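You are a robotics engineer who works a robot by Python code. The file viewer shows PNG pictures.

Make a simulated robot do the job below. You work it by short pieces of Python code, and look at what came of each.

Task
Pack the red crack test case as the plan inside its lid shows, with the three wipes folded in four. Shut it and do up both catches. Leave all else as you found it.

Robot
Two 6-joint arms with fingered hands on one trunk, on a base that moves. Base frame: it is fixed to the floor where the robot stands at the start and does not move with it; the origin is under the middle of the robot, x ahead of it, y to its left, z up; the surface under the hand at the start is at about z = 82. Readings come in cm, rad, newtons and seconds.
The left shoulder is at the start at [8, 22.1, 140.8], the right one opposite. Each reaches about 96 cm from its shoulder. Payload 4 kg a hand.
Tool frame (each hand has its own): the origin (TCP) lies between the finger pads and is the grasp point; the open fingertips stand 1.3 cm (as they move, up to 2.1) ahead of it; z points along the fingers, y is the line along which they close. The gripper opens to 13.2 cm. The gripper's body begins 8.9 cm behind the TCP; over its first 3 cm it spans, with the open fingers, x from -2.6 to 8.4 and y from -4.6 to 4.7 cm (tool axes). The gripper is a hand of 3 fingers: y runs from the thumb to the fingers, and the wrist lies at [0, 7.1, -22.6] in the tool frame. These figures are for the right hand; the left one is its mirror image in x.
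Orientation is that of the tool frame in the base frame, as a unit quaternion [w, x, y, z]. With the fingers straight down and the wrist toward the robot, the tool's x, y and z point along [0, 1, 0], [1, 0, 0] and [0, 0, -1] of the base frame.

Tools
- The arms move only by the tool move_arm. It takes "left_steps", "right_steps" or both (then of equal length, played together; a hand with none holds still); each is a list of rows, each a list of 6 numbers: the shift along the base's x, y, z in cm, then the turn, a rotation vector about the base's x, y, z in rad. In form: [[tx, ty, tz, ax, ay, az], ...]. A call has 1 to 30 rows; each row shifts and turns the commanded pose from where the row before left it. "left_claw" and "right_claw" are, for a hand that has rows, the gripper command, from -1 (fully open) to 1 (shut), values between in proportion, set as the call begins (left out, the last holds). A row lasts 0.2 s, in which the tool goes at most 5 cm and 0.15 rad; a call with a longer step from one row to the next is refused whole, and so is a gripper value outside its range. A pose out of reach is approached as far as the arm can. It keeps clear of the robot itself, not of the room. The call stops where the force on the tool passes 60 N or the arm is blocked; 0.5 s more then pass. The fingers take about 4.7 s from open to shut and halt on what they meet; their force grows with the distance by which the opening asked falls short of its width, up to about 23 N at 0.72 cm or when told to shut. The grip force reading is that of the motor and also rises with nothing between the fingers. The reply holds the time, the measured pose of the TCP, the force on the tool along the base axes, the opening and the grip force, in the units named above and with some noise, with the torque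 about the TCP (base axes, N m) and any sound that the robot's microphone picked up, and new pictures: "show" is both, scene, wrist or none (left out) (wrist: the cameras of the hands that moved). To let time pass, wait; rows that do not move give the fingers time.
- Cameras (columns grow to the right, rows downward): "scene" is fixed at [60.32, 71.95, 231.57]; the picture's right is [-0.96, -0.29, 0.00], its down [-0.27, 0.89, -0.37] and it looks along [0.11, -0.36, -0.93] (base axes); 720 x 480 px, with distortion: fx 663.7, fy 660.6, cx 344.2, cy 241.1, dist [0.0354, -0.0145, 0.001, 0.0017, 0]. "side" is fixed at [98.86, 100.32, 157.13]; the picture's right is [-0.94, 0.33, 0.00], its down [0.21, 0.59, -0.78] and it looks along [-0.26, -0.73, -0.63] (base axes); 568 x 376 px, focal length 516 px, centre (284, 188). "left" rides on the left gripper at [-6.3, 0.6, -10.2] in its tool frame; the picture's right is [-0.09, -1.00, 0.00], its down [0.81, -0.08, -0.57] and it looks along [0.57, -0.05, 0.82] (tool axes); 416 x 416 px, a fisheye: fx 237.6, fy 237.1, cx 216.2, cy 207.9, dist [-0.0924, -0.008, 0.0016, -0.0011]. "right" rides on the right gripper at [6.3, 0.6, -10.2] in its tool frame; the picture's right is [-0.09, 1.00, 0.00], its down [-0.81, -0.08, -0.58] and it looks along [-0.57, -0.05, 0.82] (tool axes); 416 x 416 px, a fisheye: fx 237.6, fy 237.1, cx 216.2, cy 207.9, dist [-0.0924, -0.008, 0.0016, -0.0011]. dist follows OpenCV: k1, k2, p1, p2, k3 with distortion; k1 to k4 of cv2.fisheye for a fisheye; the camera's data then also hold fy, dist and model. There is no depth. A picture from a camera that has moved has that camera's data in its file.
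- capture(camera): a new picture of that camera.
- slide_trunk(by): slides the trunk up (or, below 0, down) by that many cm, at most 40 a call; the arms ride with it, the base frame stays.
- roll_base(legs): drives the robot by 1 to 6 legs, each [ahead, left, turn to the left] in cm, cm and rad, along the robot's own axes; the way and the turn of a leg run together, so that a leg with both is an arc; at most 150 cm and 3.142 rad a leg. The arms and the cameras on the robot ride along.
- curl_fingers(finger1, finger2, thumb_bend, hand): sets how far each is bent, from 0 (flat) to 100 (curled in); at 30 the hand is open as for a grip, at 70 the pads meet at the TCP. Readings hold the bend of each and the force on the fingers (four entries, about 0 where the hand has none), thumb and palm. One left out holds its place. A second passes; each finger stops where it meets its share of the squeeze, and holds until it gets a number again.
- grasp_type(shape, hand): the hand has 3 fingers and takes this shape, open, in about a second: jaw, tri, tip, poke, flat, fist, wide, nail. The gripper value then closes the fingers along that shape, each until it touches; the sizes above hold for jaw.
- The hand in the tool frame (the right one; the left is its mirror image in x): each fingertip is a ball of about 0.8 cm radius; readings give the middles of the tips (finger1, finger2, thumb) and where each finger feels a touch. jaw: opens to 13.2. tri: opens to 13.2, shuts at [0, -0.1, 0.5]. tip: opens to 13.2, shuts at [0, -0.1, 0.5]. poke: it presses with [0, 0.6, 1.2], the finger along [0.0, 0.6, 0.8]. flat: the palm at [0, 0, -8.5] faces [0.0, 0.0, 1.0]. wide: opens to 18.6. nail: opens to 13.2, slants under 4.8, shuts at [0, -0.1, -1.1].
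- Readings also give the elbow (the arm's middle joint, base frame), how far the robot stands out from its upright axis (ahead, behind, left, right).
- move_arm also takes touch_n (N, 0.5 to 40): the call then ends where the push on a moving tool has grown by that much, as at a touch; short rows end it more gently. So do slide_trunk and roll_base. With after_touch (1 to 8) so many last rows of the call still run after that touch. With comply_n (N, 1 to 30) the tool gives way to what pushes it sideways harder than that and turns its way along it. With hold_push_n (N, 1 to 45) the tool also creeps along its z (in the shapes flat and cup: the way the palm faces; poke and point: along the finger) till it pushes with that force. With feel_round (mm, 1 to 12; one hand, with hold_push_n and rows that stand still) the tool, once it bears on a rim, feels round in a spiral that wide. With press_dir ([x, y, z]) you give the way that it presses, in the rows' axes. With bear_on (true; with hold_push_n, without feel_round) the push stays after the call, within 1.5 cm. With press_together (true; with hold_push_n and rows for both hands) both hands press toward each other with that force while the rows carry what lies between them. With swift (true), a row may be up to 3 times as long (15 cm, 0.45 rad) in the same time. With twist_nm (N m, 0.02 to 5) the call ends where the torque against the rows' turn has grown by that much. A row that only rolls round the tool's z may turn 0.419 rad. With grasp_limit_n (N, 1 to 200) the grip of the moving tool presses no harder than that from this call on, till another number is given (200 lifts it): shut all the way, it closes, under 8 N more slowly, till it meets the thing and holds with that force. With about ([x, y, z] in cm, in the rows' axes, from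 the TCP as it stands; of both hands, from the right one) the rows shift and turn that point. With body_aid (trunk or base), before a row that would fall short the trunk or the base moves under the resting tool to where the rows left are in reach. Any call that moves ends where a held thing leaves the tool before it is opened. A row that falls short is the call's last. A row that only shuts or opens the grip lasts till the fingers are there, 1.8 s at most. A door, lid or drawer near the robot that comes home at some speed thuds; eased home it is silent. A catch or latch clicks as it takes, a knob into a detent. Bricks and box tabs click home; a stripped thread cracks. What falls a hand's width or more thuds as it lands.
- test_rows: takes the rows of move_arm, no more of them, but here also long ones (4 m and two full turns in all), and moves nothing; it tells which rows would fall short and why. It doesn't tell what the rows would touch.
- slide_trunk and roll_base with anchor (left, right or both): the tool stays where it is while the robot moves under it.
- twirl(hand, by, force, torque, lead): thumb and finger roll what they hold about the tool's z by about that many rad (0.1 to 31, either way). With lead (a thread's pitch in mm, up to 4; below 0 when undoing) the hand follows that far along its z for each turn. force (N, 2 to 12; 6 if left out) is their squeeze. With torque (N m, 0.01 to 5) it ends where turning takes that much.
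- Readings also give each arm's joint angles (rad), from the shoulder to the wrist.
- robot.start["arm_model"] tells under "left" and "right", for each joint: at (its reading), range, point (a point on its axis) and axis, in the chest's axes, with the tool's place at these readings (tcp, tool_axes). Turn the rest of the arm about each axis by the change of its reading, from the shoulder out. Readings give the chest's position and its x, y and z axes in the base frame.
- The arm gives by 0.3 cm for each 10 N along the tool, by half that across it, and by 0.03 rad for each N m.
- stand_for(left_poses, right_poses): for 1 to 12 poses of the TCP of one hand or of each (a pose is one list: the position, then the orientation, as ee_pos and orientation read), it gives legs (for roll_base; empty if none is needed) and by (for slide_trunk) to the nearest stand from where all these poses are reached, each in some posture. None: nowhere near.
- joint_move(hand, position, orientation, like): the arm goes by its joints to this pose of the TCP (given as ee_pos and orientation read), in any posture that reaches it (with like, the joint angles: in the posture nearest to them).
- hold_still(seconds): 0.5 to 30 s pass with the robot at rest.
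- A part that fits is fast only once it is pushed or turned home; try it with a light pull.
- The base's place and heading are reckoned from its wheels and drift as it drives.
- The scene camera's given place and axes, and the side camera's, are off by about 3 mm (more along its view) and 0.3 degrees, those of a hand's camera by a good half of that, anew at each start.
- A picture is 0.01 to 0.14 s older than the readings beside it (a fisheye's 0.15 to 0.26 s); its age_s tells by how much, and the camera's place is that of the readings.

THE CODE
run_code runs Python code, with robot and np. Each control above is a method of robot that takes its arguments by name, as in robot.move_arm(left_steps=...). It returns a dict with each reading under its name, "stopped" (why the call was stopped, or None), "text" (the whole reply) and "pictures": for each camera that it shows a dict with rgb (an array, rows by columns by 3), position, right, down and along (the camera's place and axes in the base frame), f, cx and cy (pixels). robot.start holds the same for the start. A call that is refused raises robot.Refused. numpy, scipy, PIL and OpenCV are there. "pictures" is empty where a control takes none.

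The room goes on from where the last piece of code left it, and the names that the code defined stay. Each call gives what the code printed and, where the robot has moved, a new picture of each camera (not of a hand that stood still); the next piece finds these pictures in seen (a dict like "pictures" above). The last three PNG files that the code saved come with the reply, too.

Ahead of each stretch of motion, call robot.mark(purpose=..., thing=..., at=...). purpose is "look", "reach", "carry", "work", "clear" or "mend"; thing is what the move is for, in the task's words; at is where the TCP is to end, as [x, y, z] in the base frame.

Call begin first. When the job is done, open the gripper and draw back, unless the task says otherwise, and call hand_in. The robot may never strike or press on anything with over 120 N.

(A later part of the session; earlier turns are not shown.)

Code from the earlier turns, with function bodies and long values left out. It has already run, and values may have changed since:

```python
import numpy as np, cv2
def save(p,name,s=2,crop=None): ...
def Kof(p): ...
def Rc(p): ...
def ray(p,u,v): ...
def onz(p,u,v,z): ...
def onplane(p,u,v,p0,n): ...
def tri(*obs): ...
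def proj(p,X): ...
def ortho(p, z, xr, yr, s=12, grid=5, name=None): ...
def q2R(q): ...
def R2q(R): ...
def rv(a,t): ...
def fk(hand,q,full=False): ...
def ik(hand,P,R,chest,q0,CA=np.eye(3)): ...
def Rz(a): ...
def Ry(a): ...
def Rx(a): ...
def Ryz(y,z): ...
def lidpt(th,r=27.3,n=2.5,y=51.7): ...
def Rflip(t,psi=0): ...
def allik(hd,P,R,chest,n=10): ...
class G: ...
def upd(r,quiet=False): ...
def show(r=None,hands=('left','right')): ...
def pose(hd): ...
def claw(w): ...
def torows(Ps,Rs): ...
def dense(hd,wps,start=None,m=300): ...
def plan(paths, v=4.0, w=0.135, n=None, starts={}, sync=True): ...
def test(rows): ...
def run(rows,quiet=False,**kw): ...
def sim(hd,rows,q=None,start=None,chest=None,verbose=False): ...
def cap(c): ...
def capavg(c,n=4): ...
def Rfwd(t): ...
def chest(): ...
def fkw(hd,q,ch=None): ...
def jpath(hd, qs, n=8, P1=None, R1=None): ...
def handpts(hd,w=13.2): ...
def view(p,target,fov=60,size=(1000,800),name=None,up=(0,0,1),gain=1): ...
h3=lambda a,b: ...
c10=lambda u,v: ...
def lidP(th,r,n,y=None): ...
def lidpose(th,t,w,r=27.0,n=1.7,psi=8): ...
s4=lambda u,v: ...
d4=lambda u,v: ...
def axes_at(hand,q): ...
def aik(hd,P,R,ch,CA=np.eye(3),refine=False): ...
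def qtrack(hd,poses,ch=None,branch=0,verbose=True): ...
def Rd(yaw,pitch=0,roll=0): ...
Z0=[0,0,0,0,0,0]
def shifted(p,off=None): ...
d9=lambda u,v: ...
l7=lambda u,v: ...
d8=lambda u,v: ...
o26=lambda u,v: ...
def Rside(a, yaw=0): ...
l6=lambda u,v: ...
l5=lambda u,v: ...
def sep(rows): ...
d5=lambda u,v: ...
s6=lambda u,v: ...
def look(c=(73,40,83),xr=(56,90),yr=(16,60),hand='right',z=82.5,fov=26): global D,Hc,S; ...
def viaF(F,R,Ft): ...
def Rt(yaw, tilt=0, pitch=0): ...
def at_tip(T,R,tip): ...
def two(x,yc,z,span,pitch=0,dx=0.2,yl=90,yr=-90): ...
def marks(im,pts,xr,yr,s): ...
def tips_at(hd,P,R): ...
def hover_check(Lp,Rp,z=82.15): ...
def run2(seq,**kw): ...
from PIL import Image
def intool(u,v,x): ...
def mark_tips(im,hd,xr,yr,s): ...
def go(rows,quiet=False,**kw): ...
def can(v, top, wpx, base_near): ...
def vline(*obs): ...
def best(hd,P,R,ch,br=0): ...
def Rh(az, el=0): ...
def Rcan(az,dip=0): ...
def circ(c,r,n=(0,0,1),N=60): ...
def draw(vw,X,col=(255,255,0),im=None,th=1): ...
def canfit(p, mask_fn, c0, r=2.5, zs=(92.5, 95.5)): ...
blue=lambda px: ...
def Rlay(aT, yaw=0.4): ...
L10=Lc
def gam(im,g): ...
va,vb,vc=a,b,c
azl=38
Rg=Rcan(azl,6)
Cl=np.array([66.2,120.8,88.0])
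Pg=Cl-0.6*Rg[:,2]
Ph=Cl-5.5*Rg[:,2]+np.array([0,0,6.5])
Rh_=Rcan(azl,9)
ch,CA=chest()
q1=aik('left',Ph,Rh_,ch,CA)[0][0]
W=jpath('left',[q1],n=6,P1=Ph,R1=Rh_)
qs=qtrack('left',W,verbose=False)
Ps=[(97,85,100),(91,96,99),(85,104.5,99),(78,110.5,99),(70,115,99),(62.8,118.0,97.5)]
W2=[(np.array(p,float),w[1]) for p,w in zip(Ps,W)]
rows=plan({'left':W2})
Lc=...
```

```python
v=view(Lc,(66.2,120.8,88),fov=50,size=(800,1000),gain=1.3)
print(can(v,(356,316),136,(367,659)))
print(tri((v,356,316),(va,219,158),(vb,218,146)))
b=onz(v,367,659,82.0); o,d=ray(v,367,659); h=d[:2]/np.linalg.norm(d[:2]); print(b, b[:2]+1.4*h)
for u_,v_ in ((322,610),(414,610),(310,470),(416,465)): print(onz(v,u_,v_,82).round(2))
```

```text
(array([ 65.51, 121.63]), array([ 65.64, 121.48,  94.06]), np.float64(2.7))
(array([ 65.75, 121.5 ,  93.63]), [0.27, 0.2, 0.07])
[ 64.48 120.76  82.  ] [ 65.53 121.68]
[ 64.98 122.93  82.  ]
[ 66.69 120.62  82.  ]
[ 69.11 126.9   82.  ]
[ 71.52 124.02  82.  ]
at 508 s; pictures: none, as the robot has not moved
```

```python
Cl=np.array([65.65,121.55,88.0]); Pg=Cl-0.65*Rg[:,2]+0.15*Rg[:,1]
rows=plan({'left':[(Pg-1.6*Rg[:,2]+np.array([0,0,2.6]),Rcan(azl,7)),(Pg,Rg)]},v=2.5)
if go(rows,left_claw=claw(4.6)):
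    Lc=capavg('left',4); P,R=pose('left')
    z=view(Lc,Cl,fov=70,size=(1000,1000),gain=1.3)
    for t in G.last['left_fingertips']:
        X=P+R@np.array(t); d=X-z['position']; draw(z,circ(X,0.8,d/np.linalg.norm(d)),(255,0,0))
    for h in (82.0,88,93.9): draw(z,circ((65.65,121.55,h),1.38),(0,255,255))
    Image.fromarray(z['rgb']).save('v.png')
```

```text
TEST 6 rows: every row is in reach
left fingertips at the last pose, as now bent (base frame): [[63.2, 124.7, 89.2], [63.0, 124.5, 86.9], [67.7, 118.5, 88.1]]
t 509.4 stopped None base [32.41, 57.88, -0.003] chest [32.11, 58.36, 134.71]
  left [65.04, 121.31, 88.08] y [-0.62  0.79 -0.  ] z [ 0.78  0.61 -0.1 ] F [2.0, 4.3, 0.5] w 4.62 gf 0.0 ff [0.1, 0.0, 0.0, 0.0, 0.0, 0.0] q [ 1.48 -0.13  0.    1.62  1.5  -1.51 -0.02]
  right [87.98, 44.98, 100.95] y [ 0. -1.  0.] z [ 0.34  0.   -0.94] F [1.9, 1.7, -0.6] w 2.39 gf 0.1 ff [0.0, 0.0, 0.1, 0.1, 0.0, 0.1] q [-0.04  0.28  0.    2.11 -2.41  1.91 -1.23]
at 509 s; pictures: scene, left, side, v.png
```

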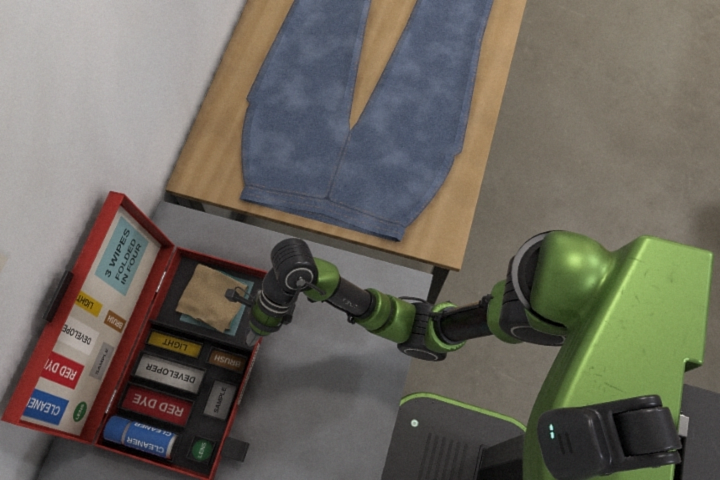

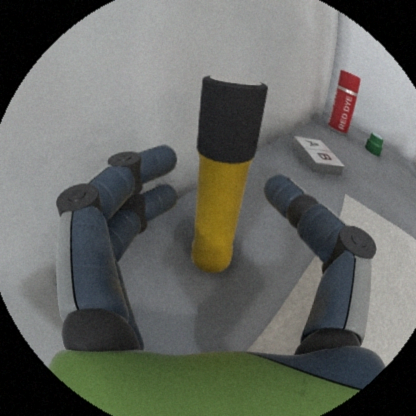

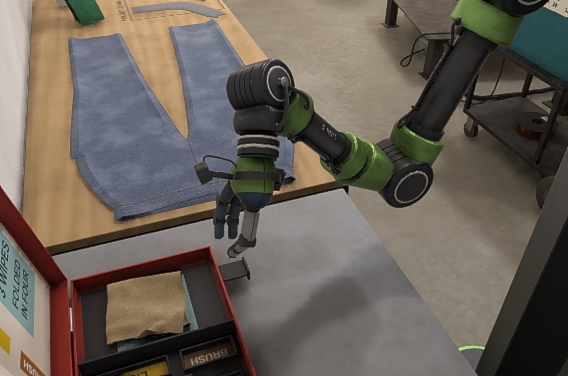

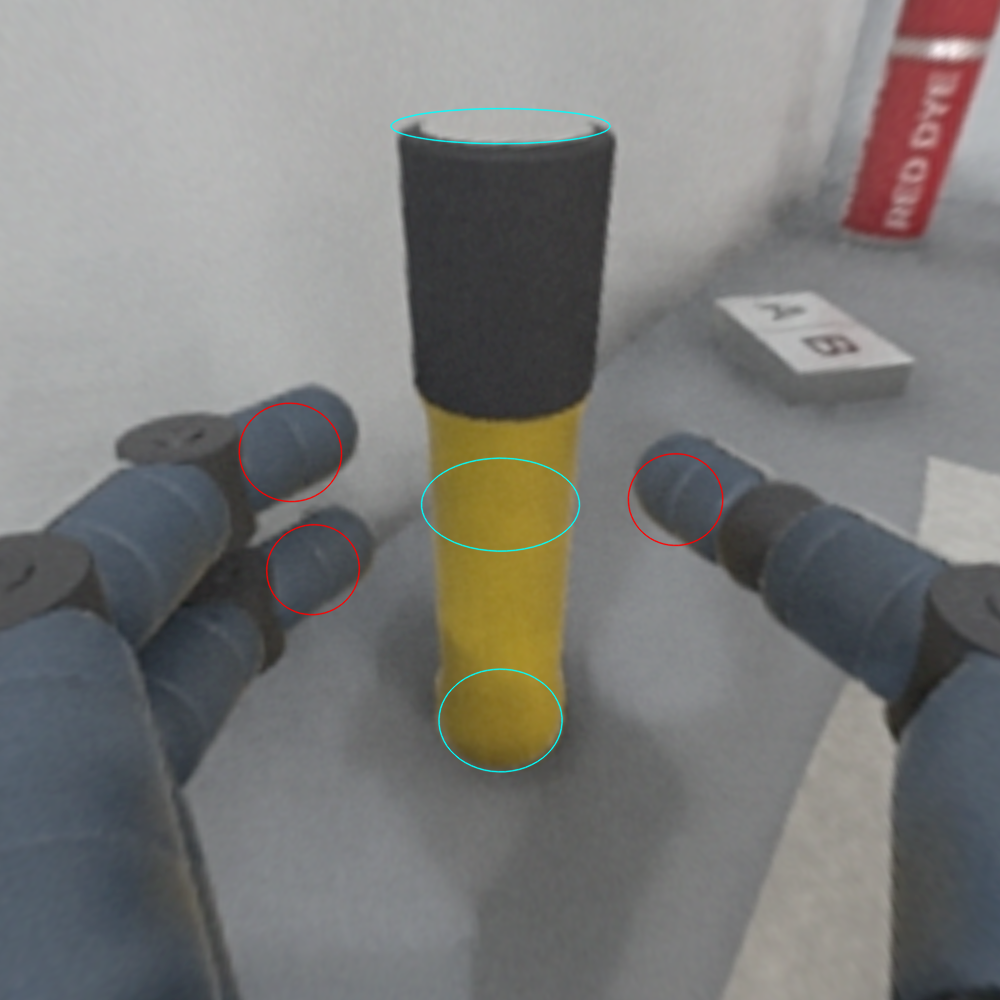

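```python
F0=np.array(G.last['left_contact_force'])
r=upd(robot.move_arm(left_steps=[Z0],left_claw=1,grasp_limit_n=8))
print(r['left_fingertips'])
P,R=pose('left'); aT=R.T@np.array([0,0,1.]); cT=R.T@(np.array([65.65,121.55,87.95])-P); print(aT,cT)
Lc=capavg('left',3); save(Lc,'p1.png')
```

```text
t 511.0 stopped None base [32.41, 57.88, -0.003] chest [32.11, 58.35, 134.71]
  left [65.05, 121.29, 88.08] y [-0.62  0.79 -0.  ] z [ 0.78  0.61 -0.1 ] F [2.6, 4.5, 0.2] w 2.3 gf 7.8 ff [3.9, 4.3, 0.0, 0.0, 8.1, 0.0] q [ 1.48 -0.13  0.    1.62  1.5  -1.51 -0.01]
  right [87.98, 44.97, 100.94] y [ 0. -1.  0.] z [ 0.34  0.   -0.94] F [2.1, 1.7, -0.7] w 2.39 gf 0.0 ff [0.0, 0.0, 0.0, 0.1, 0.1, 0.0] q [-0.04  0.28  0.    2.11 -2.41  1.91 -1.23]
  > left_touch: [[-1.16, 1.48, 0.29], [1.08, 1.34, 0.51], [-0.03, -1.33, 0.23]]
[[-1.23, 2.06, 0.54], [1.21, 1.88, 0.49], [-0.05, -1.88, 0.4]]
[-0.99 -0.   -0.1 ] [ 0.07 -0.17  0.64]
at 511 s; pictures: scene, left, side, p1.png
```

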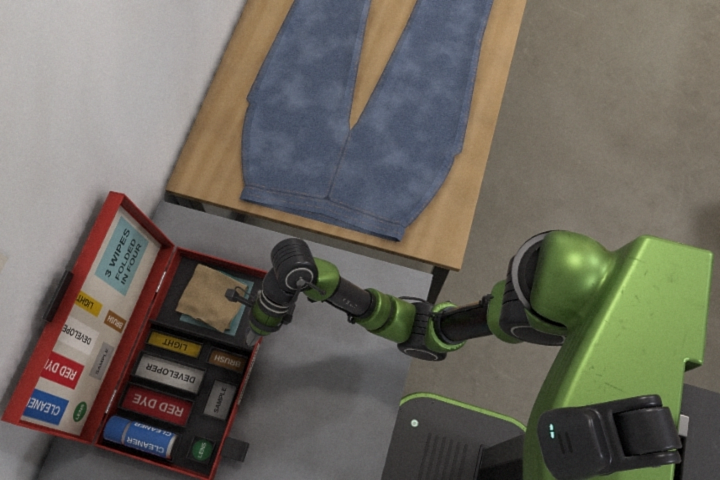

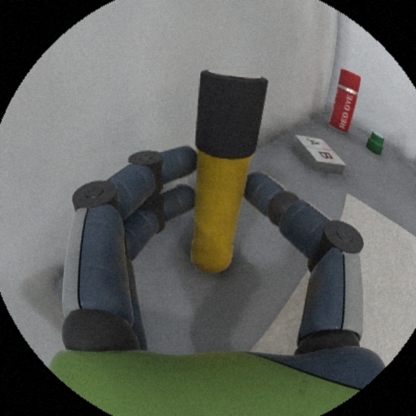

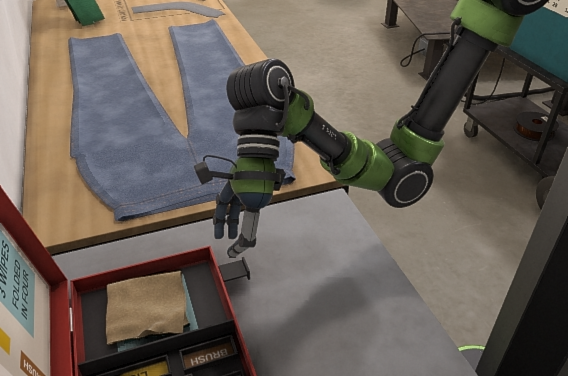

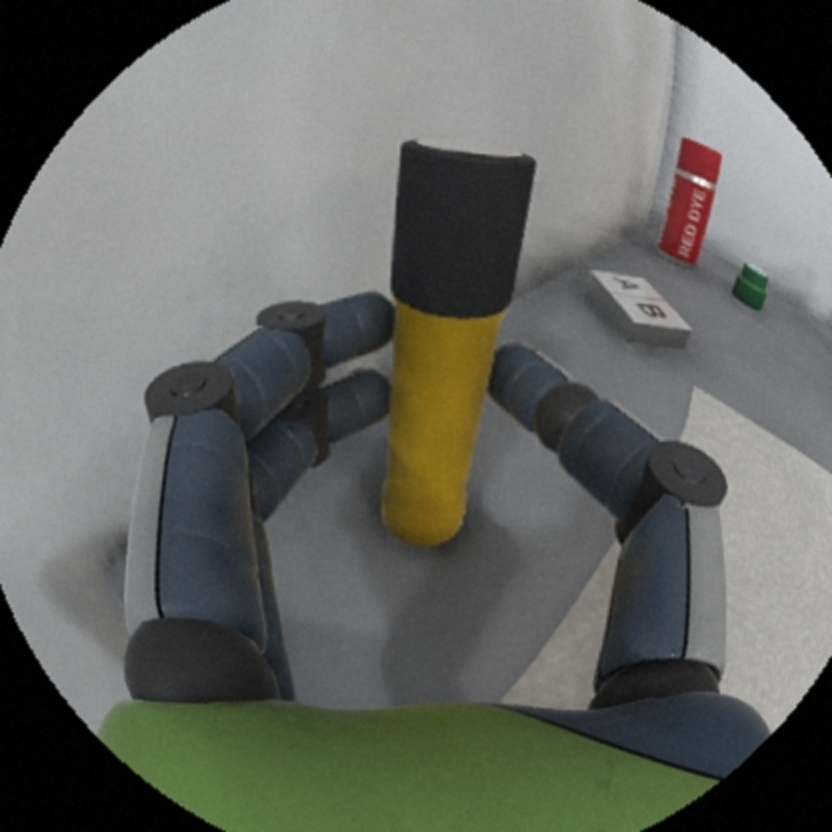

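```python
robot.mark(purpose='carry',thing='light',at=[107.6,52,86])
Rl=Rt(90,0,3)
WL=[((65.8,119.5,96),Rcan(36,9)),((74,108,99),Rcan(24,26)),((85,86,100),Rcan(8,58)),((95.5,52,97),Rt(90,0,-2))]
WR=[((86,41,101),Rt(-92,0,-20)),((82,34,101),Rt(-96,0,-22)),((77,27,101),Rt(-102,0,-24)),((72,20,101),Rt(-110,0,-26))]
qtrack('left',WL); qtrack('right',WR,branch=1)
rows=plan({'left':WL,'right':WR},v=4.2,w=0.12); print(sep(rows).min()); test(rows);
```

```text
[ 65.8 119.5  96. ] [ 1.45 -0.16  0.    1.91  1.44 -1.54  0.28] marg 0.42 (j0)
    [ 74 108  99] [ 1.11 -0.19  0.    2.22  1.2  -1.61  0.78] marg 0.35 (j3)
    [ 85  86 100] [ 0.33  0.09  0.    2.25  0.82 -1.83  1.62] marg 0.18 (j5)
    [95.5 52.  97. ] [-0.37  0.68  0.    1.34  0.64 -1.67  2.11] marg 0.33 (j5)
    [ 86  41 101] [ 0.06  0.24  0.    2.16 -2.36  1.94 -1.25] marg 0.06 (j5)
    [ 82  34 101] [ 0.27  0.15  0.    2.28 -2.25  1.99 -1.31] marg 0.01 (j5)
    [ 77  27 101] [ 0.54  0.06  0.    2.37 -2.11  2.04 -1.37] marg -0.04 (j5)
    [ 72  20 101] [ 0.84  0.03  0.    2.38 -1.96  2.1  -1.42] marg -0.09 (j5)
39.90300740545755
TEST 25 rows: right hand would fall short: row 11, 15, 18, 22 (row 11: joint 5 at its end (1 is at the shoulder); short by 1.3 cm and 0.017 rad; the last pose is in reach with the trunk moved by 10.0 cm; with body_aid the robot looks for a place from which the rows are in reach)
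left fingertips at the last pose, as now bent (base frame): [[96.7, 54.0, 96.5], [94.3, 53.9, 96.5], [95.5, 50.1, 96.6]]
right fingertips at the last pose, as now bent (base frame): [[72.6, 17.7, 100.8], [70.6, 18.5, 99.8], [72.9, 21.9, 101.0]]
at 511 s; pictures: scene, side
```

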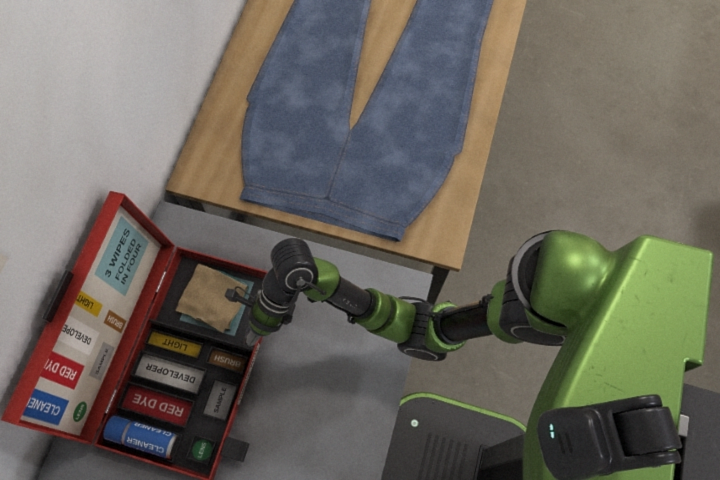

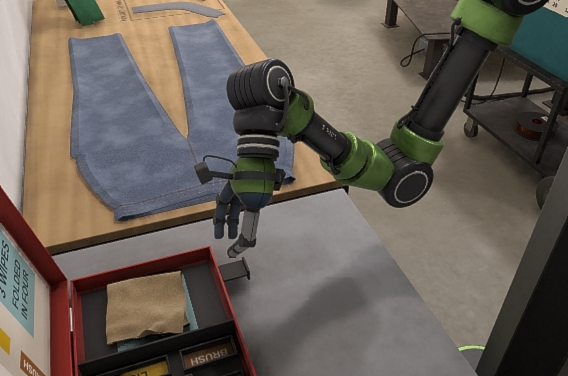

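```python
WR=[((86,42,100),Rt(-94,0,-21)),((83,38,99),Rt(-100,0,-24)),((80,33,98),Rt(-107,0,-27)),((76,28,97),Rt(-114,0,-30))]
qtrack('right',WR,branch=1)
rows=plan({'left':WL,'right':WR},v=4.2,w=0.12); print(sep(rows).min())
if go(rows) and not G.last['stopped']:
    r=upd(robot.roll_base(legs=[[9.6,3.0,0]]))
    robot.hold_still(seconds=0.5)
    Lc=capavg('left',4); Rc_=capavg('right',3); S=capavg('scene',4); D=capavg('side',3); save(Lc,'p1.png')
    Image.fromarray(gam(np.hstack([ortho(Lc,84.1,(88,118),(42,75),s=25,grid=1),ortho(Lc,85.6,(86,118),(26,78),s=25*30/32,grid=2)]),1.6)).save('o.png')
```

```text
[ 86  42 100] [ 0.03  0.21  0.    2.17 -2.39  1.87 -1.25] marg 0.13 (j5)
    [83 38 99] [ 0.15  0.08  0.    2.28 -2.35  1.81 -1.29] marg 0.19 (j5)
    [80 33 98] [ 0.33 -0.05  0.    2.35 -2.27  1.76 -1.36] marg 0.22 (j3)
    [76 28 97] [ 0.57 -0.17  0.    2.39 -2.15  1.74 -1.47] marg 0.17 (j3)
30.923292192132447
TEST 25 rows: every row is in reach
left fingertips at the last pose, as now bent (base frame): [[96.7, 54.0, 96.5], [94.3, 53.9, 96.5], [95.5, 50.1, 96.6]]
right fingertips at the last pose, as now bent (base frame): [[76.5, 25.7, 96.7], [74.6, 26.6, 95.6], [77.0, 29.9, 97.1]]
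t 517.5 stopped None base [32.41, 57.88, -0.003] chest [32.21, 58.16, 134.71]
  left [95.49, 52.03, 96.95] y [ 0.  1. -0.] z [ 0.03 -0.   -1.  ] F [0.8, 0.6, -1.3] w 2.28 gf 7.8 ff [4.2, 4.3, 0.1, 0.0, 8.1, 0.0] q [-0.37  0.67  0.    1.37  0.64 -1.68  2.12]
  right [76.06, 27.87, 97.01] y [-0.35 -0.91 -0.2 ] z [ 0.5   0.   -0.87] F [0.7, 1.1, 0.0] w 2.39 gf 0.1 ff [0.0, 0.1, 0.1, 0.1, 0.0, 0.1] q [ 0.58 -0.17  0.    2.4  -2.14  1.76 -1.47]
  > left_touch: [[-1.04, 1.37, 0.33], [1.03, 1.31, 0.46], [-0.02, -1.27, 0.26]]
t 519.7 stopped None base [41.81, 61.56, -0.002] chest [42.0, 61.23, 134.71]
  left [105.32, 55.19, 96.94] y [-0.  1. -0.] z [ 0.03  0.   -1.  ] F [0.5, 0.3, -1.1] w 2.28 gf 7.5 ff [4.1, 4.2, 0.0, 0.0, 8.1, 0.0] q [-0.37  0.67  0.    1.37  0.64 -1.68  2.12]
  right [85.9, 31.0, 97.0] y [-0.35 -0.91 -0.2 ] z [ 0.5   0.   -0.87] F [0.8, 1.1, 0.2] w 2.39 gf 0.1 ff [0.0, 0.0, 0.0, 0.0, 0.0, 0.1] q [ 0.58 -0.17  0.    2.4  -2.14  1.76 -1.47]
  > left_touch: [[-1.2, 1.38, 0.3], [1.05, 1.3, 0.5], [0.04, -1.24, 0.21]]
at 520 s; pictures: scene, right, left, side, p1.png
```

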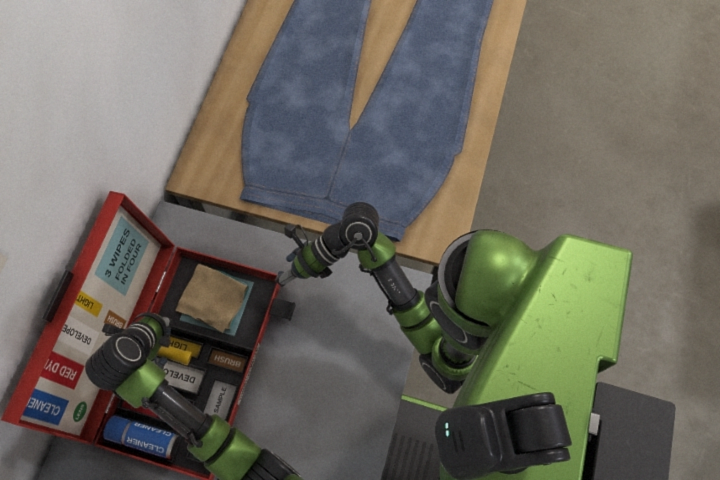

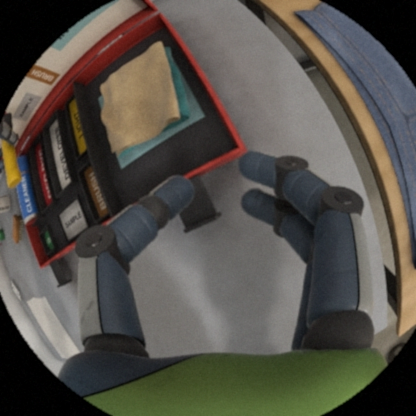

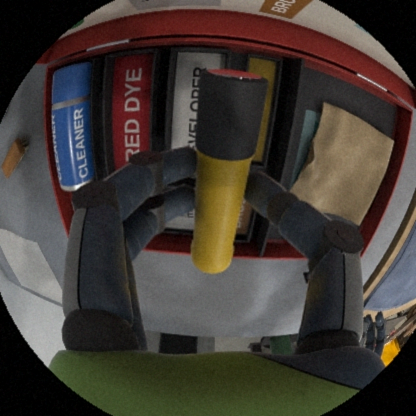

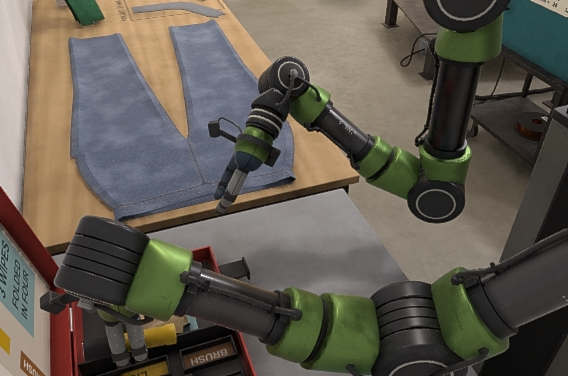

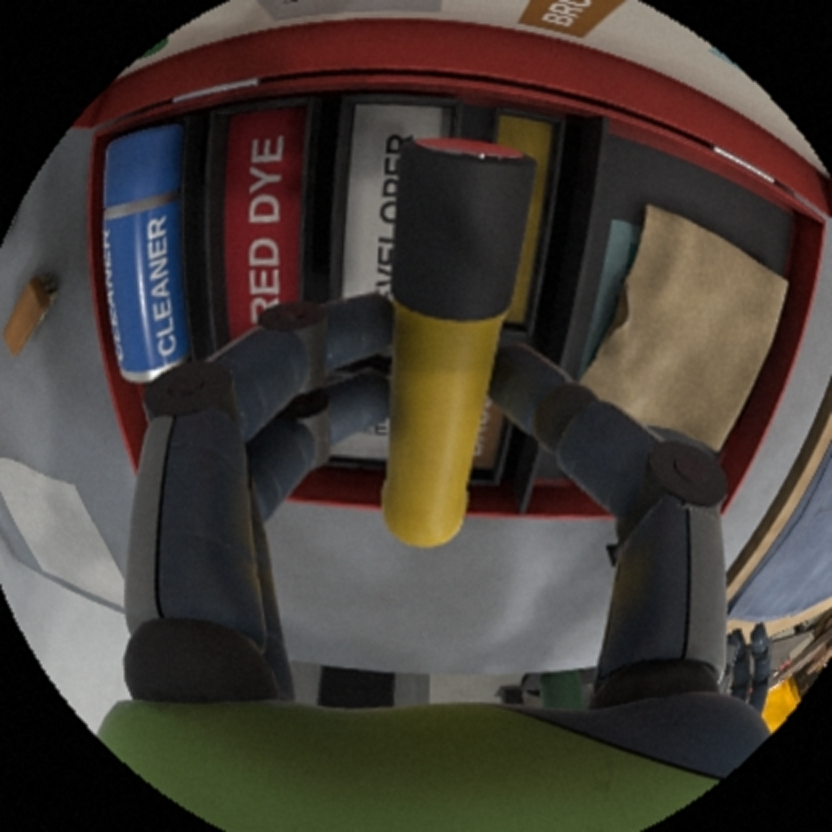

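```python
L13=Lc
Image.fromarray(gam(np.hstack([ortho(L13,84.2,(96,118),(44,70),s=32,grid=1),ortho(L10,84.2,(96,118),(44,70),s=32,grid=1)]),1.6)).save('o.png')
P,R=pose('left')
z=view(Lc,P+np.array([1.5,0,0]),fov=70,size=(1000,1000),gain=1.5,up=(1,0,0)); Image.fromarray(z['rgb']).save('v.png'); vz=z
view(Rc_,(105.3,55,96),fov=35,gain=1.4,name='v2.png');
```

```text
at 520 s; pictures: o.png, v.png, v2.png
```

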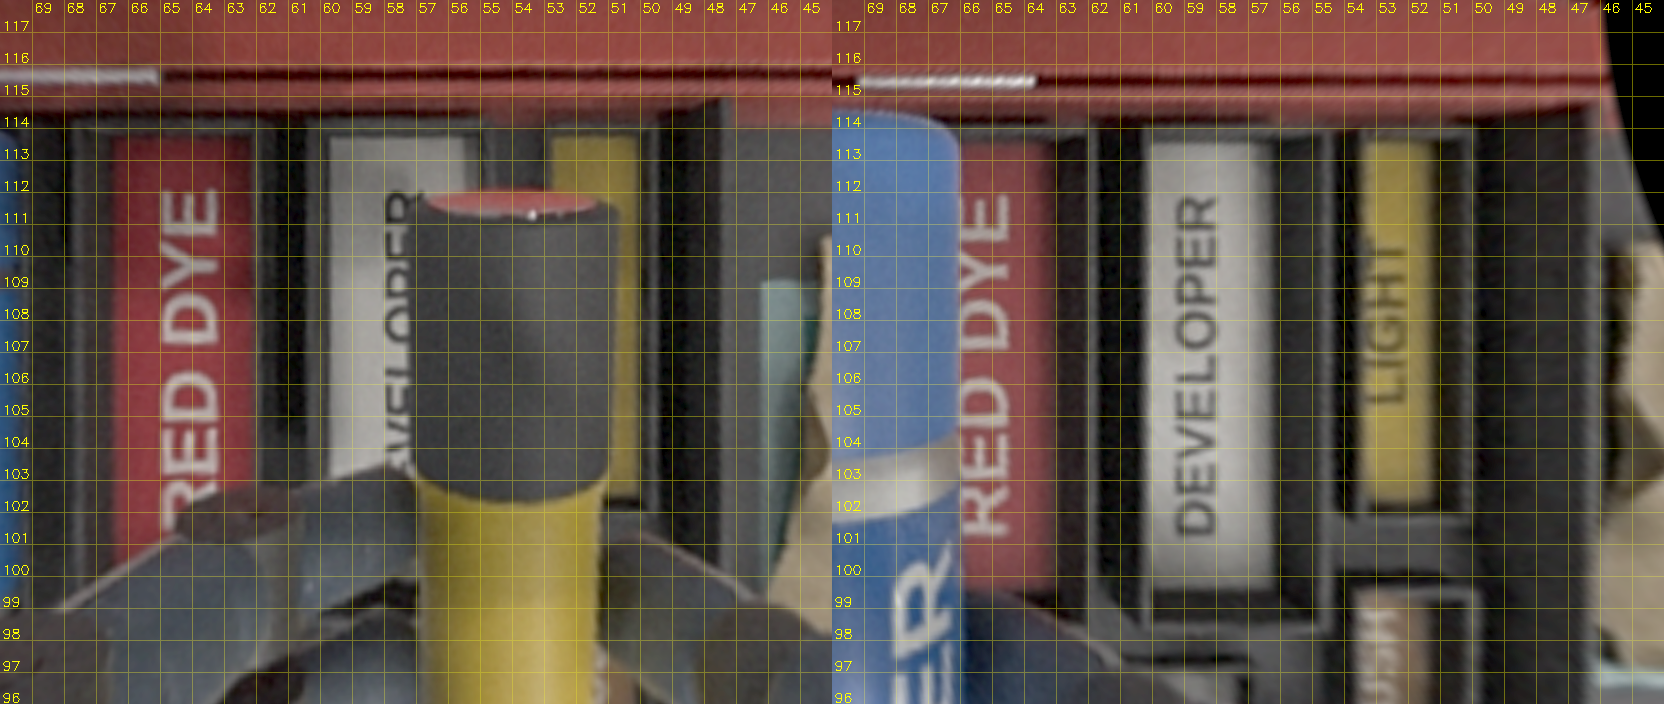

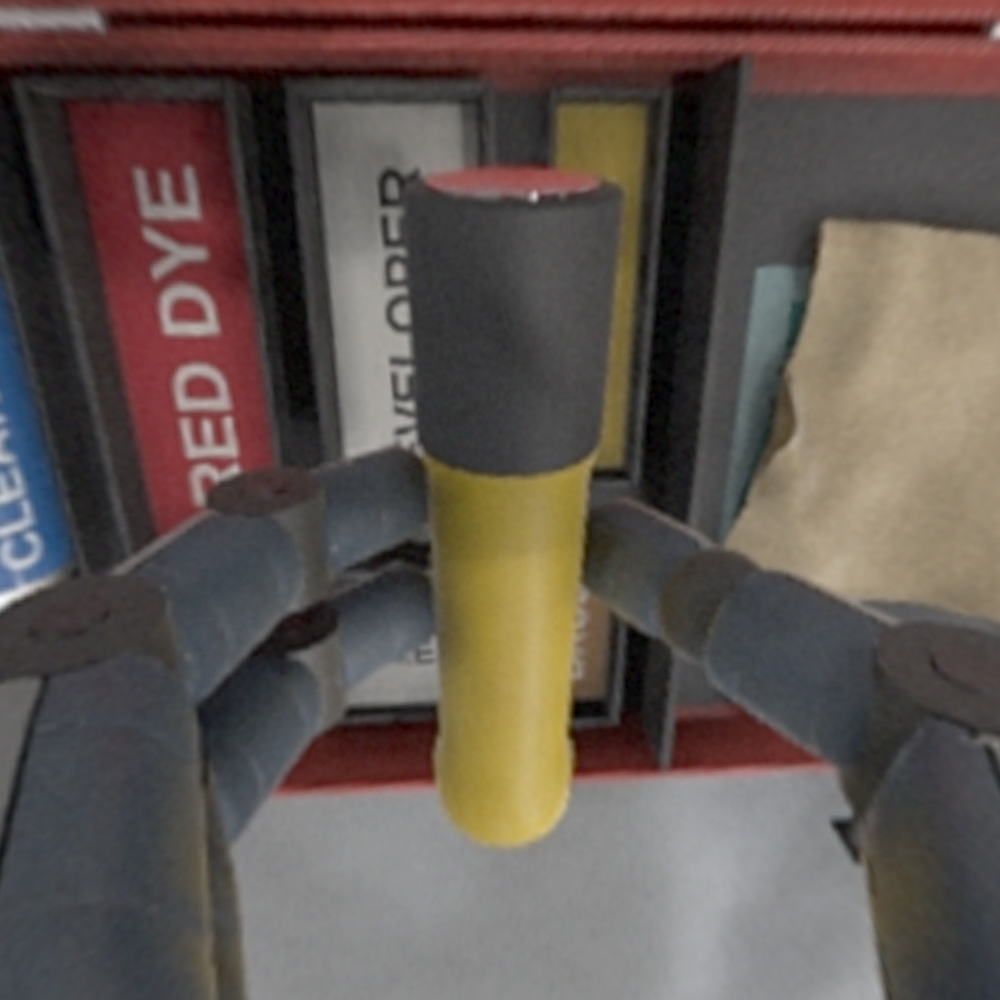

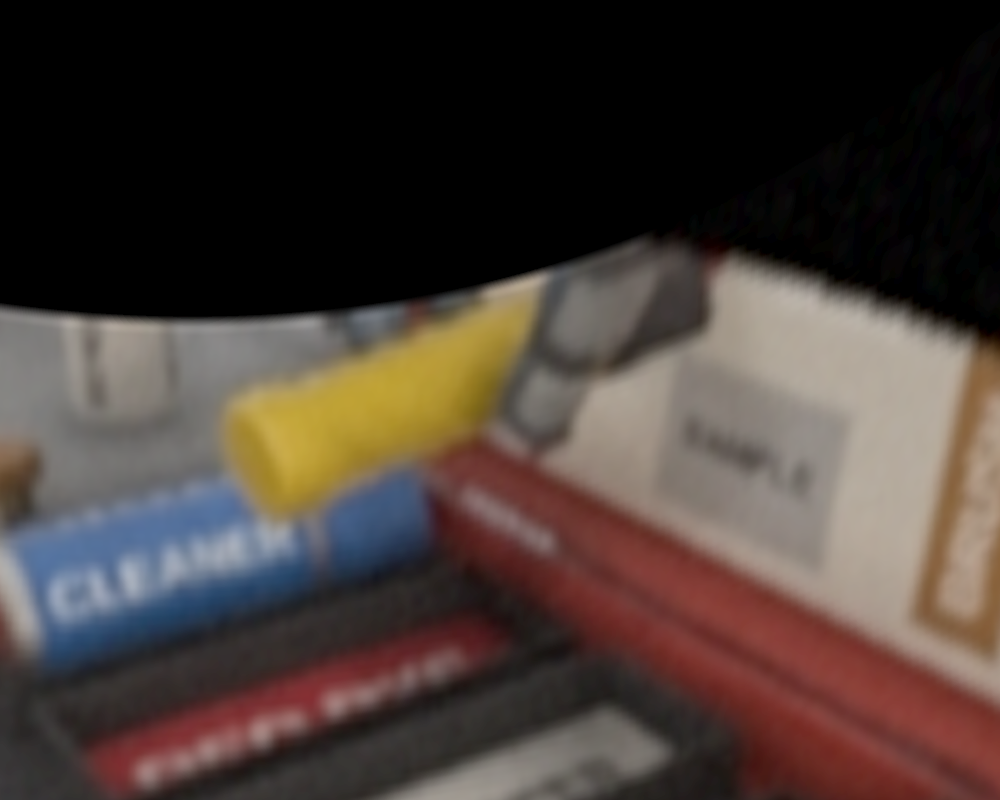

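```python
def endpt(vw,l,r_,rad):
    o,d1=ray(vw,*l); o,d2=ray(vw,*r_); m=d1+d2; m/=np.linalg.norm(m); return o+m*rad/np.sin(np.arccos(d1@d2)/2)
H=endpt(vz,(409,186),(622,188),1.38); H2=endpt(vz,(420,445),(601,448),1.38); T_=endpt(vz,(436,783),(573,783),1.38)
print(H,H2,T_,np.linalg.norm(H-T_),(H-T_)/np.linalg.norm(H-T_)); print('tool',R.T@(H-P),R.T@(T_-P))
im=vz['rgb'].copy(); a=(H-T_)/np.linalg.norm(H-T_)
draw(vz,circ(H,1.38,a),im=im); draw(vz,circ(T_,1.38,a),im=im); Image.fromarray(im).save('v.png')
vr=view(Rc_,(105.3,55,96),fov=35); print('tail by both',tri((vz,504,785),(vr,255,458)))
for nm,(u_,v_) in dict(FLt=(552,91),FRt=(667,90),NRt=(638,478)).items(): print(nm,[onz(vz,u_,v_,zz).round(2) for zz in (83.6,84.2)])
```

```text
[111.4   55.01  97.26] [107.75  55.04  97.03] [100.37  55.07  96.4 ] 11.065644596431145 [ 1.   -0.01  0.08]
tool [-6.09 -0.19 -0.11] [ 4.97 -0.11  0.37]
tail by both (array([99.43, 55.17, 95.82]), [0.26, 0.26])
FLt [array([114.12,  52.82,  83.6 ]), array([114.05,  52.9 ,  84.2 ])]
FRt [array([114.18,  49.4 ,  83.6 ]), array([114.1 ,  49.56,  84.2 ])]
NRt [array([101.86,  49.33,  83.6 ]), array([102.1 ,  49.49,  84.2 ])]
at 520 s; pictures: v.png
```

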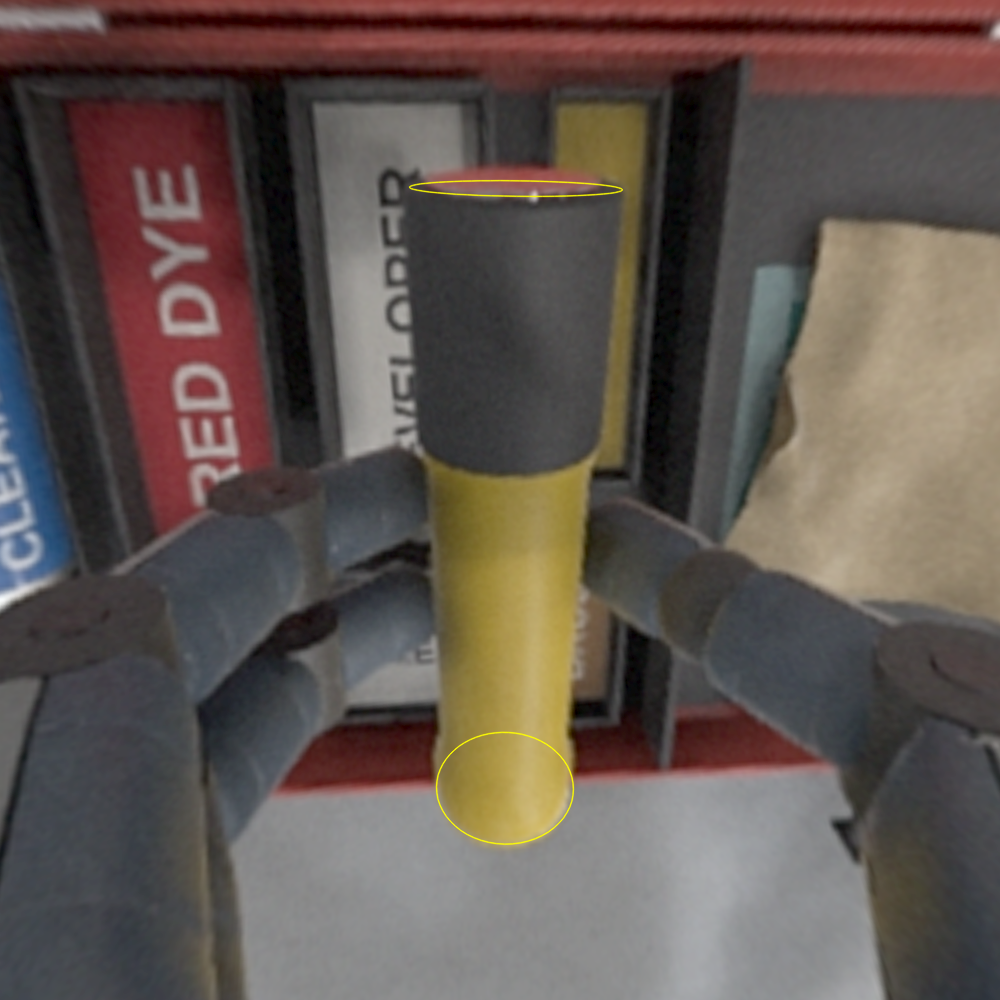

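```python
aT=R.T@a; Rl=Rx(-5)@Rlay(aT,0.3); print(Rl.round(3))
rows=plan({'left':[((107.2,51.8,91),Rl),((107.5,51.35,87.2),Rl)]},v=2.5)
if go(rows):
    Lc=capavg('left',4); Rc_=capavg('right',3); D=capavg('side',4); P,R=pose('left')
    vz=view(Lc,P+np.array([2.5,0,-1.5]),fov=75,size=(1100,1100),gain=1.7,up=(1,0,0),name='v.png')
    view(Rc_,(107,51,85),fov=30,gain=1.6,name='v2.png'); view(shifted(D),(107,51,85),fov=16,gain=1.6,name='v3.png')
```

```text
[[-1.   -0.01 -0.04]
 [-0.01  1.   -0.09]
 [ 0.04 -0.09 -0.99]]
TEST 6 rows: every row is in reach
left fingertips at the last pose, as now bent (base frame): [[108.6, 53.3, 86.5], [106.2, 53.2, 86.6], [107.5, 49.4, 87.0]]
t 521.8 stopped None base [41.81, 61.56, -0.002] chest [42.02, 61.23, 134.71]
  left [107.54, 51.39, 87.25] y [-0.01  1.   -0.09] z [-0.04 -0.09 -1.  ] F [0.4, 0.3, -1.1] w 2.27 gf 8.0 ff [3.9, 4.3, 0.0, 0.1, 7.7, 0.1] q [-0.37  0.75  0.    0.91  0.74 -1.4   1.94]
  right [85.89, 31.01, 97.01] y [-0.35 -0.91 -0.2 ] z [ 0.5   0.   -0.87] F [0.8, 0.9, 0.2] w 2.39 gf 0.1 ff [0.0, 0.0, 0.0, 0.0, 0.0, 0.0] q [ 0.58 -0.17  0.    2.4  -2.14  1.76 -1.47]
  > left_touch: [[-1.14, 1.45, 0.34], [1.04, 1.32, 0.43], [0.03, -1.22, 0.21]]
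at 522 s; pictures: scene, left, side, v.png, v2.png, v3.png
```

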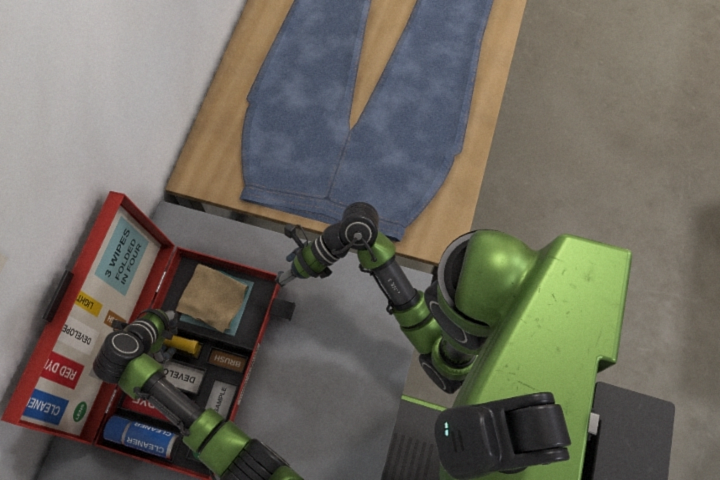

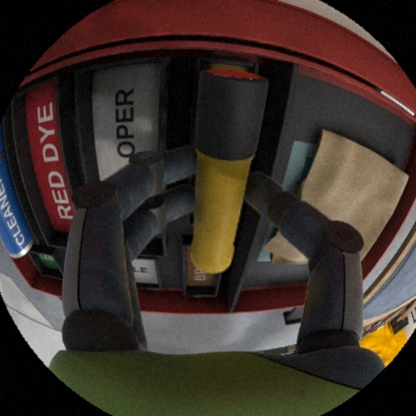

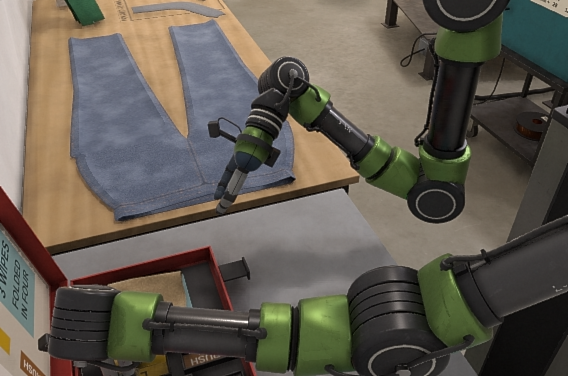

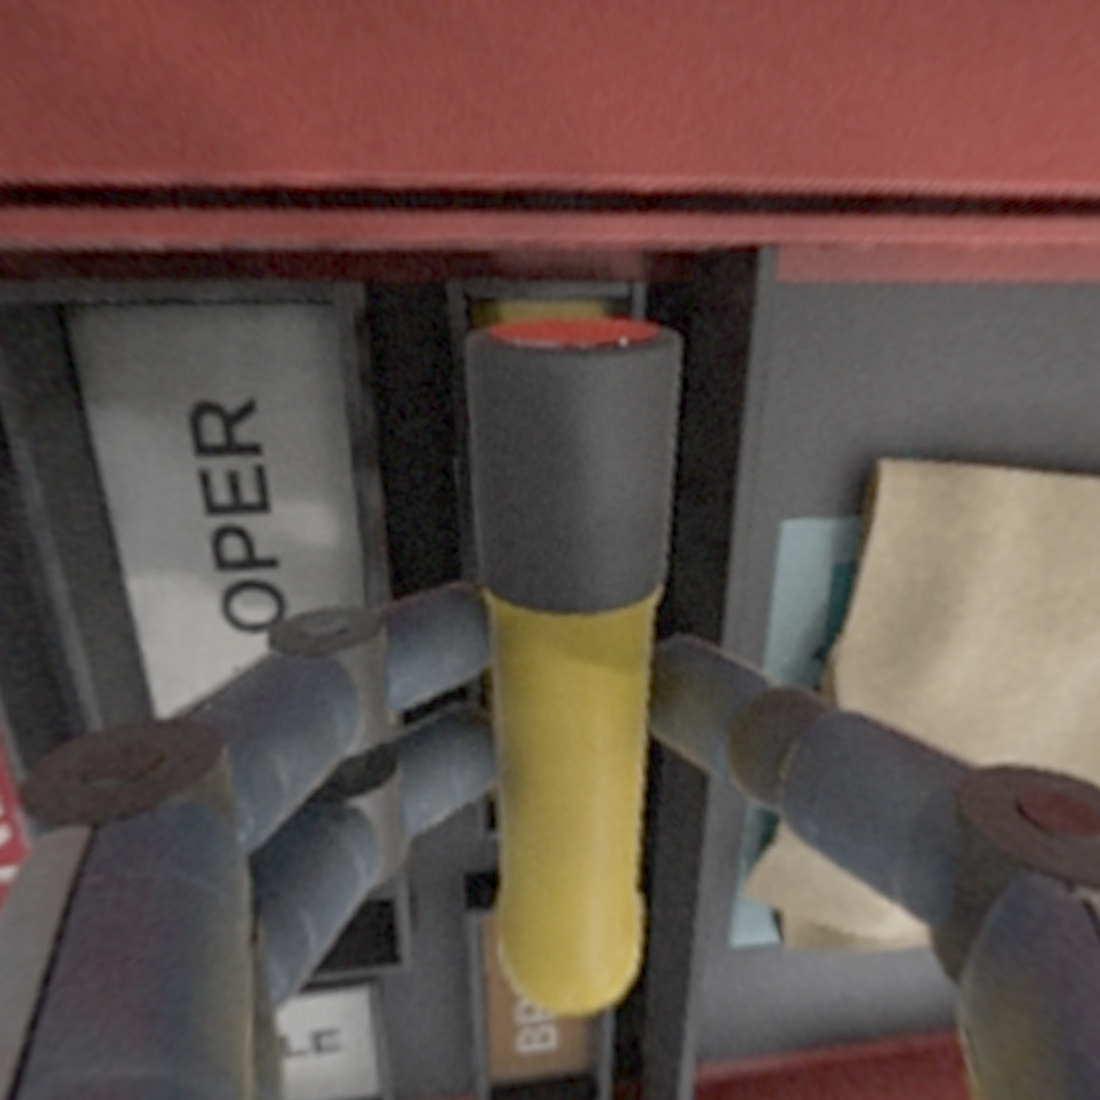

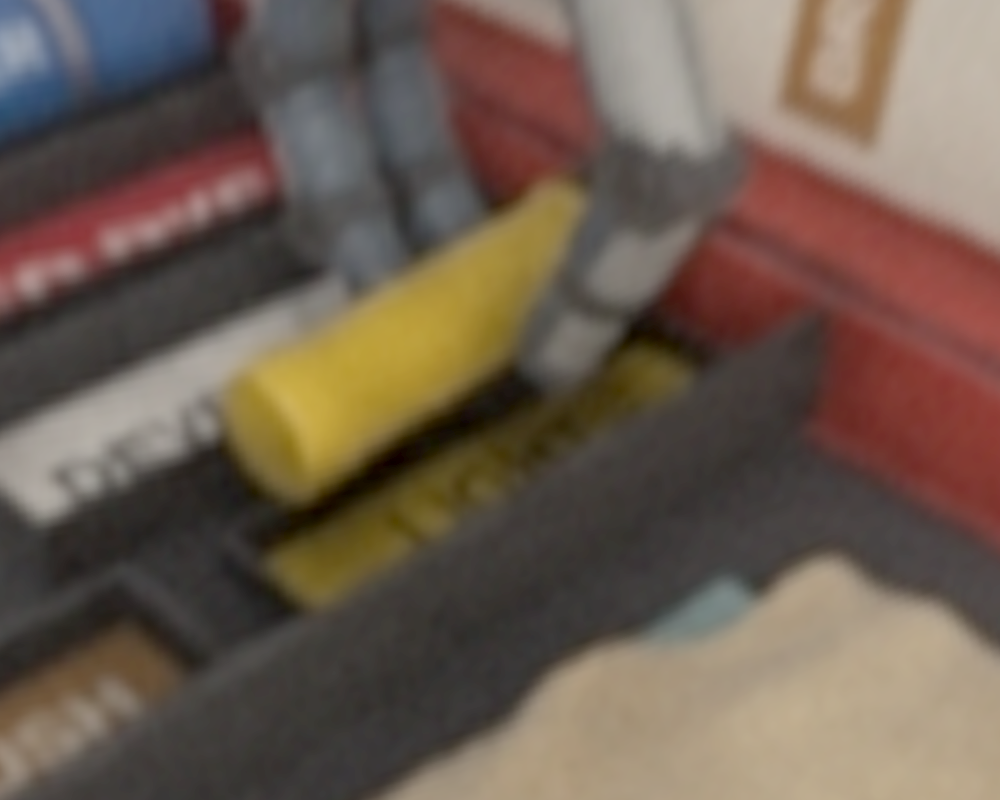

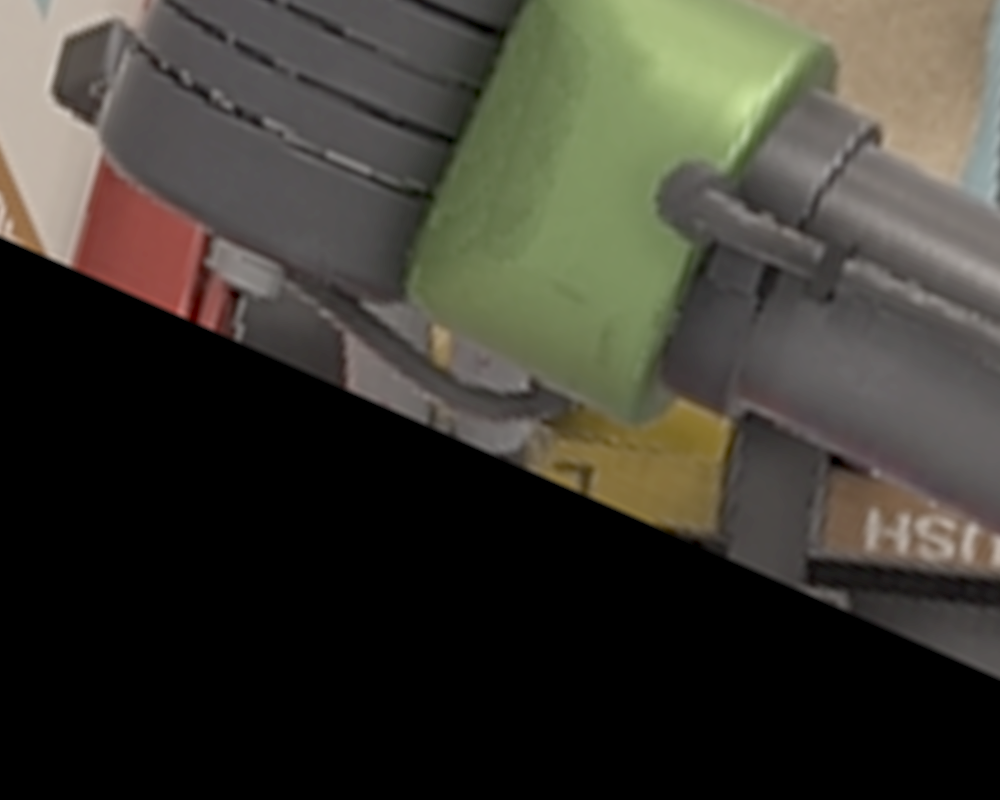

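```python
H=endpt(vz,(468,338),(682,339),1.43); T_=endpt(vz,(498,950),(642,950),1.43); print(H,T_,np.linalg.norm(H-T_))
for nm,(u_,v_) in dict(farL_in=(462,297),farR_in=(632,297),nearL=(488,832),farL_out=(447,283),farR_out=(646,283)).items(): print(nm,onz(vz,u_,v_,83.9).round(2))
vr=view(Rc_,(107,51,85),fov=30); print('tail',tri((vz,570,952),(vr,263,435)),'near corner',tri((vz,484,836),(vr,232,545)))
```

```text
[113.61  51.25  87.18] [101.85  51.11  86.64] 11.775504905427162
farL_in [114.09  52.67  83.9 ]
farR_in [114.08  49.67  83.9 ]
nearL [102.53  52.57  83.9 ]
farL_out [114.31  52.92  83.9 ]
farR_out [114.31  49.42  83.9 ]
tail (array([101.48,  51.31,  86.64]), [0.3, 0.3]) near corner (array([101.4 ,  52.82,  82.98]), [0.23, 0.23])
at 522 s; pictures: none, as the robot has not moved
```

```python
F0=np.array(G.last['left_contact_force']); M0=np.array(G.last['left_moment'])
r=upd(robot.move_arm(left_steps=[[0.22,-0.03,-0.5,0,0,0],[0,0,-0.5,0,0,0],[0,0,-0.35,0,0,0],[0,0,-0.25,0,0,0],[0,0,-0.2,0,0,0],[0,0,-0.15,0,0,0]],touch_n=3))
print(np.array(r['left_contact_force'])-F0,np.array(r['left_moment'])-M0)
Lc=capavg('left',3); Rc_=capavg('right',4); P,R=pose('left')
vz=view(Lc,P+np.array([2.5,0,-1.5]),fov=75,size=(1100,1100),gain=1.7,up=(1,0,0),name='v.png')
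view(Rc_,(107,51,85),fov=30,gain=1.6,name='v2.png');
```

```text
t 523.5 stopped None base [41.81, 61.56, -0.002] chest [42.0, 61.26, 134.72]
  left [107.71, 51.39, 85.35] y [-0.01  1.   -0.09] z [-0.04 -0.09 -1.  ] F [0.0, 0.7, 0.9] w 2.25 gf 8.3 ff [3.7, 4.5, 0.1, 0.0, 9.8, 0.1] q [-0.37  0.76  0.    0.83  0.75 -1.35  1.89]
  right [85.89, 31.03, 97.01] y [-0.35 -0.92 -0.2 ] z [ 0.5   0.   -0.87] F [0.9, 1.1, 0.1] w 2.39 gf 0.0 ff [0.1, 0.0, 0.1, 0.0, 0.0, 0.1] q [ 0.58 -0.17  0.    2.4  -2.14  1.76 -1.47]
  > left_touch: [[-1.2, 1.42, 0.26], [1.08, 1.36, 0.5], [0.02, -1.67, 0.19]]
[-0.4  0.4  2. ] [ 0.12 -0.05  0.01]
at 524 s; pictures: scene, left, side, v.png, v2.png
```

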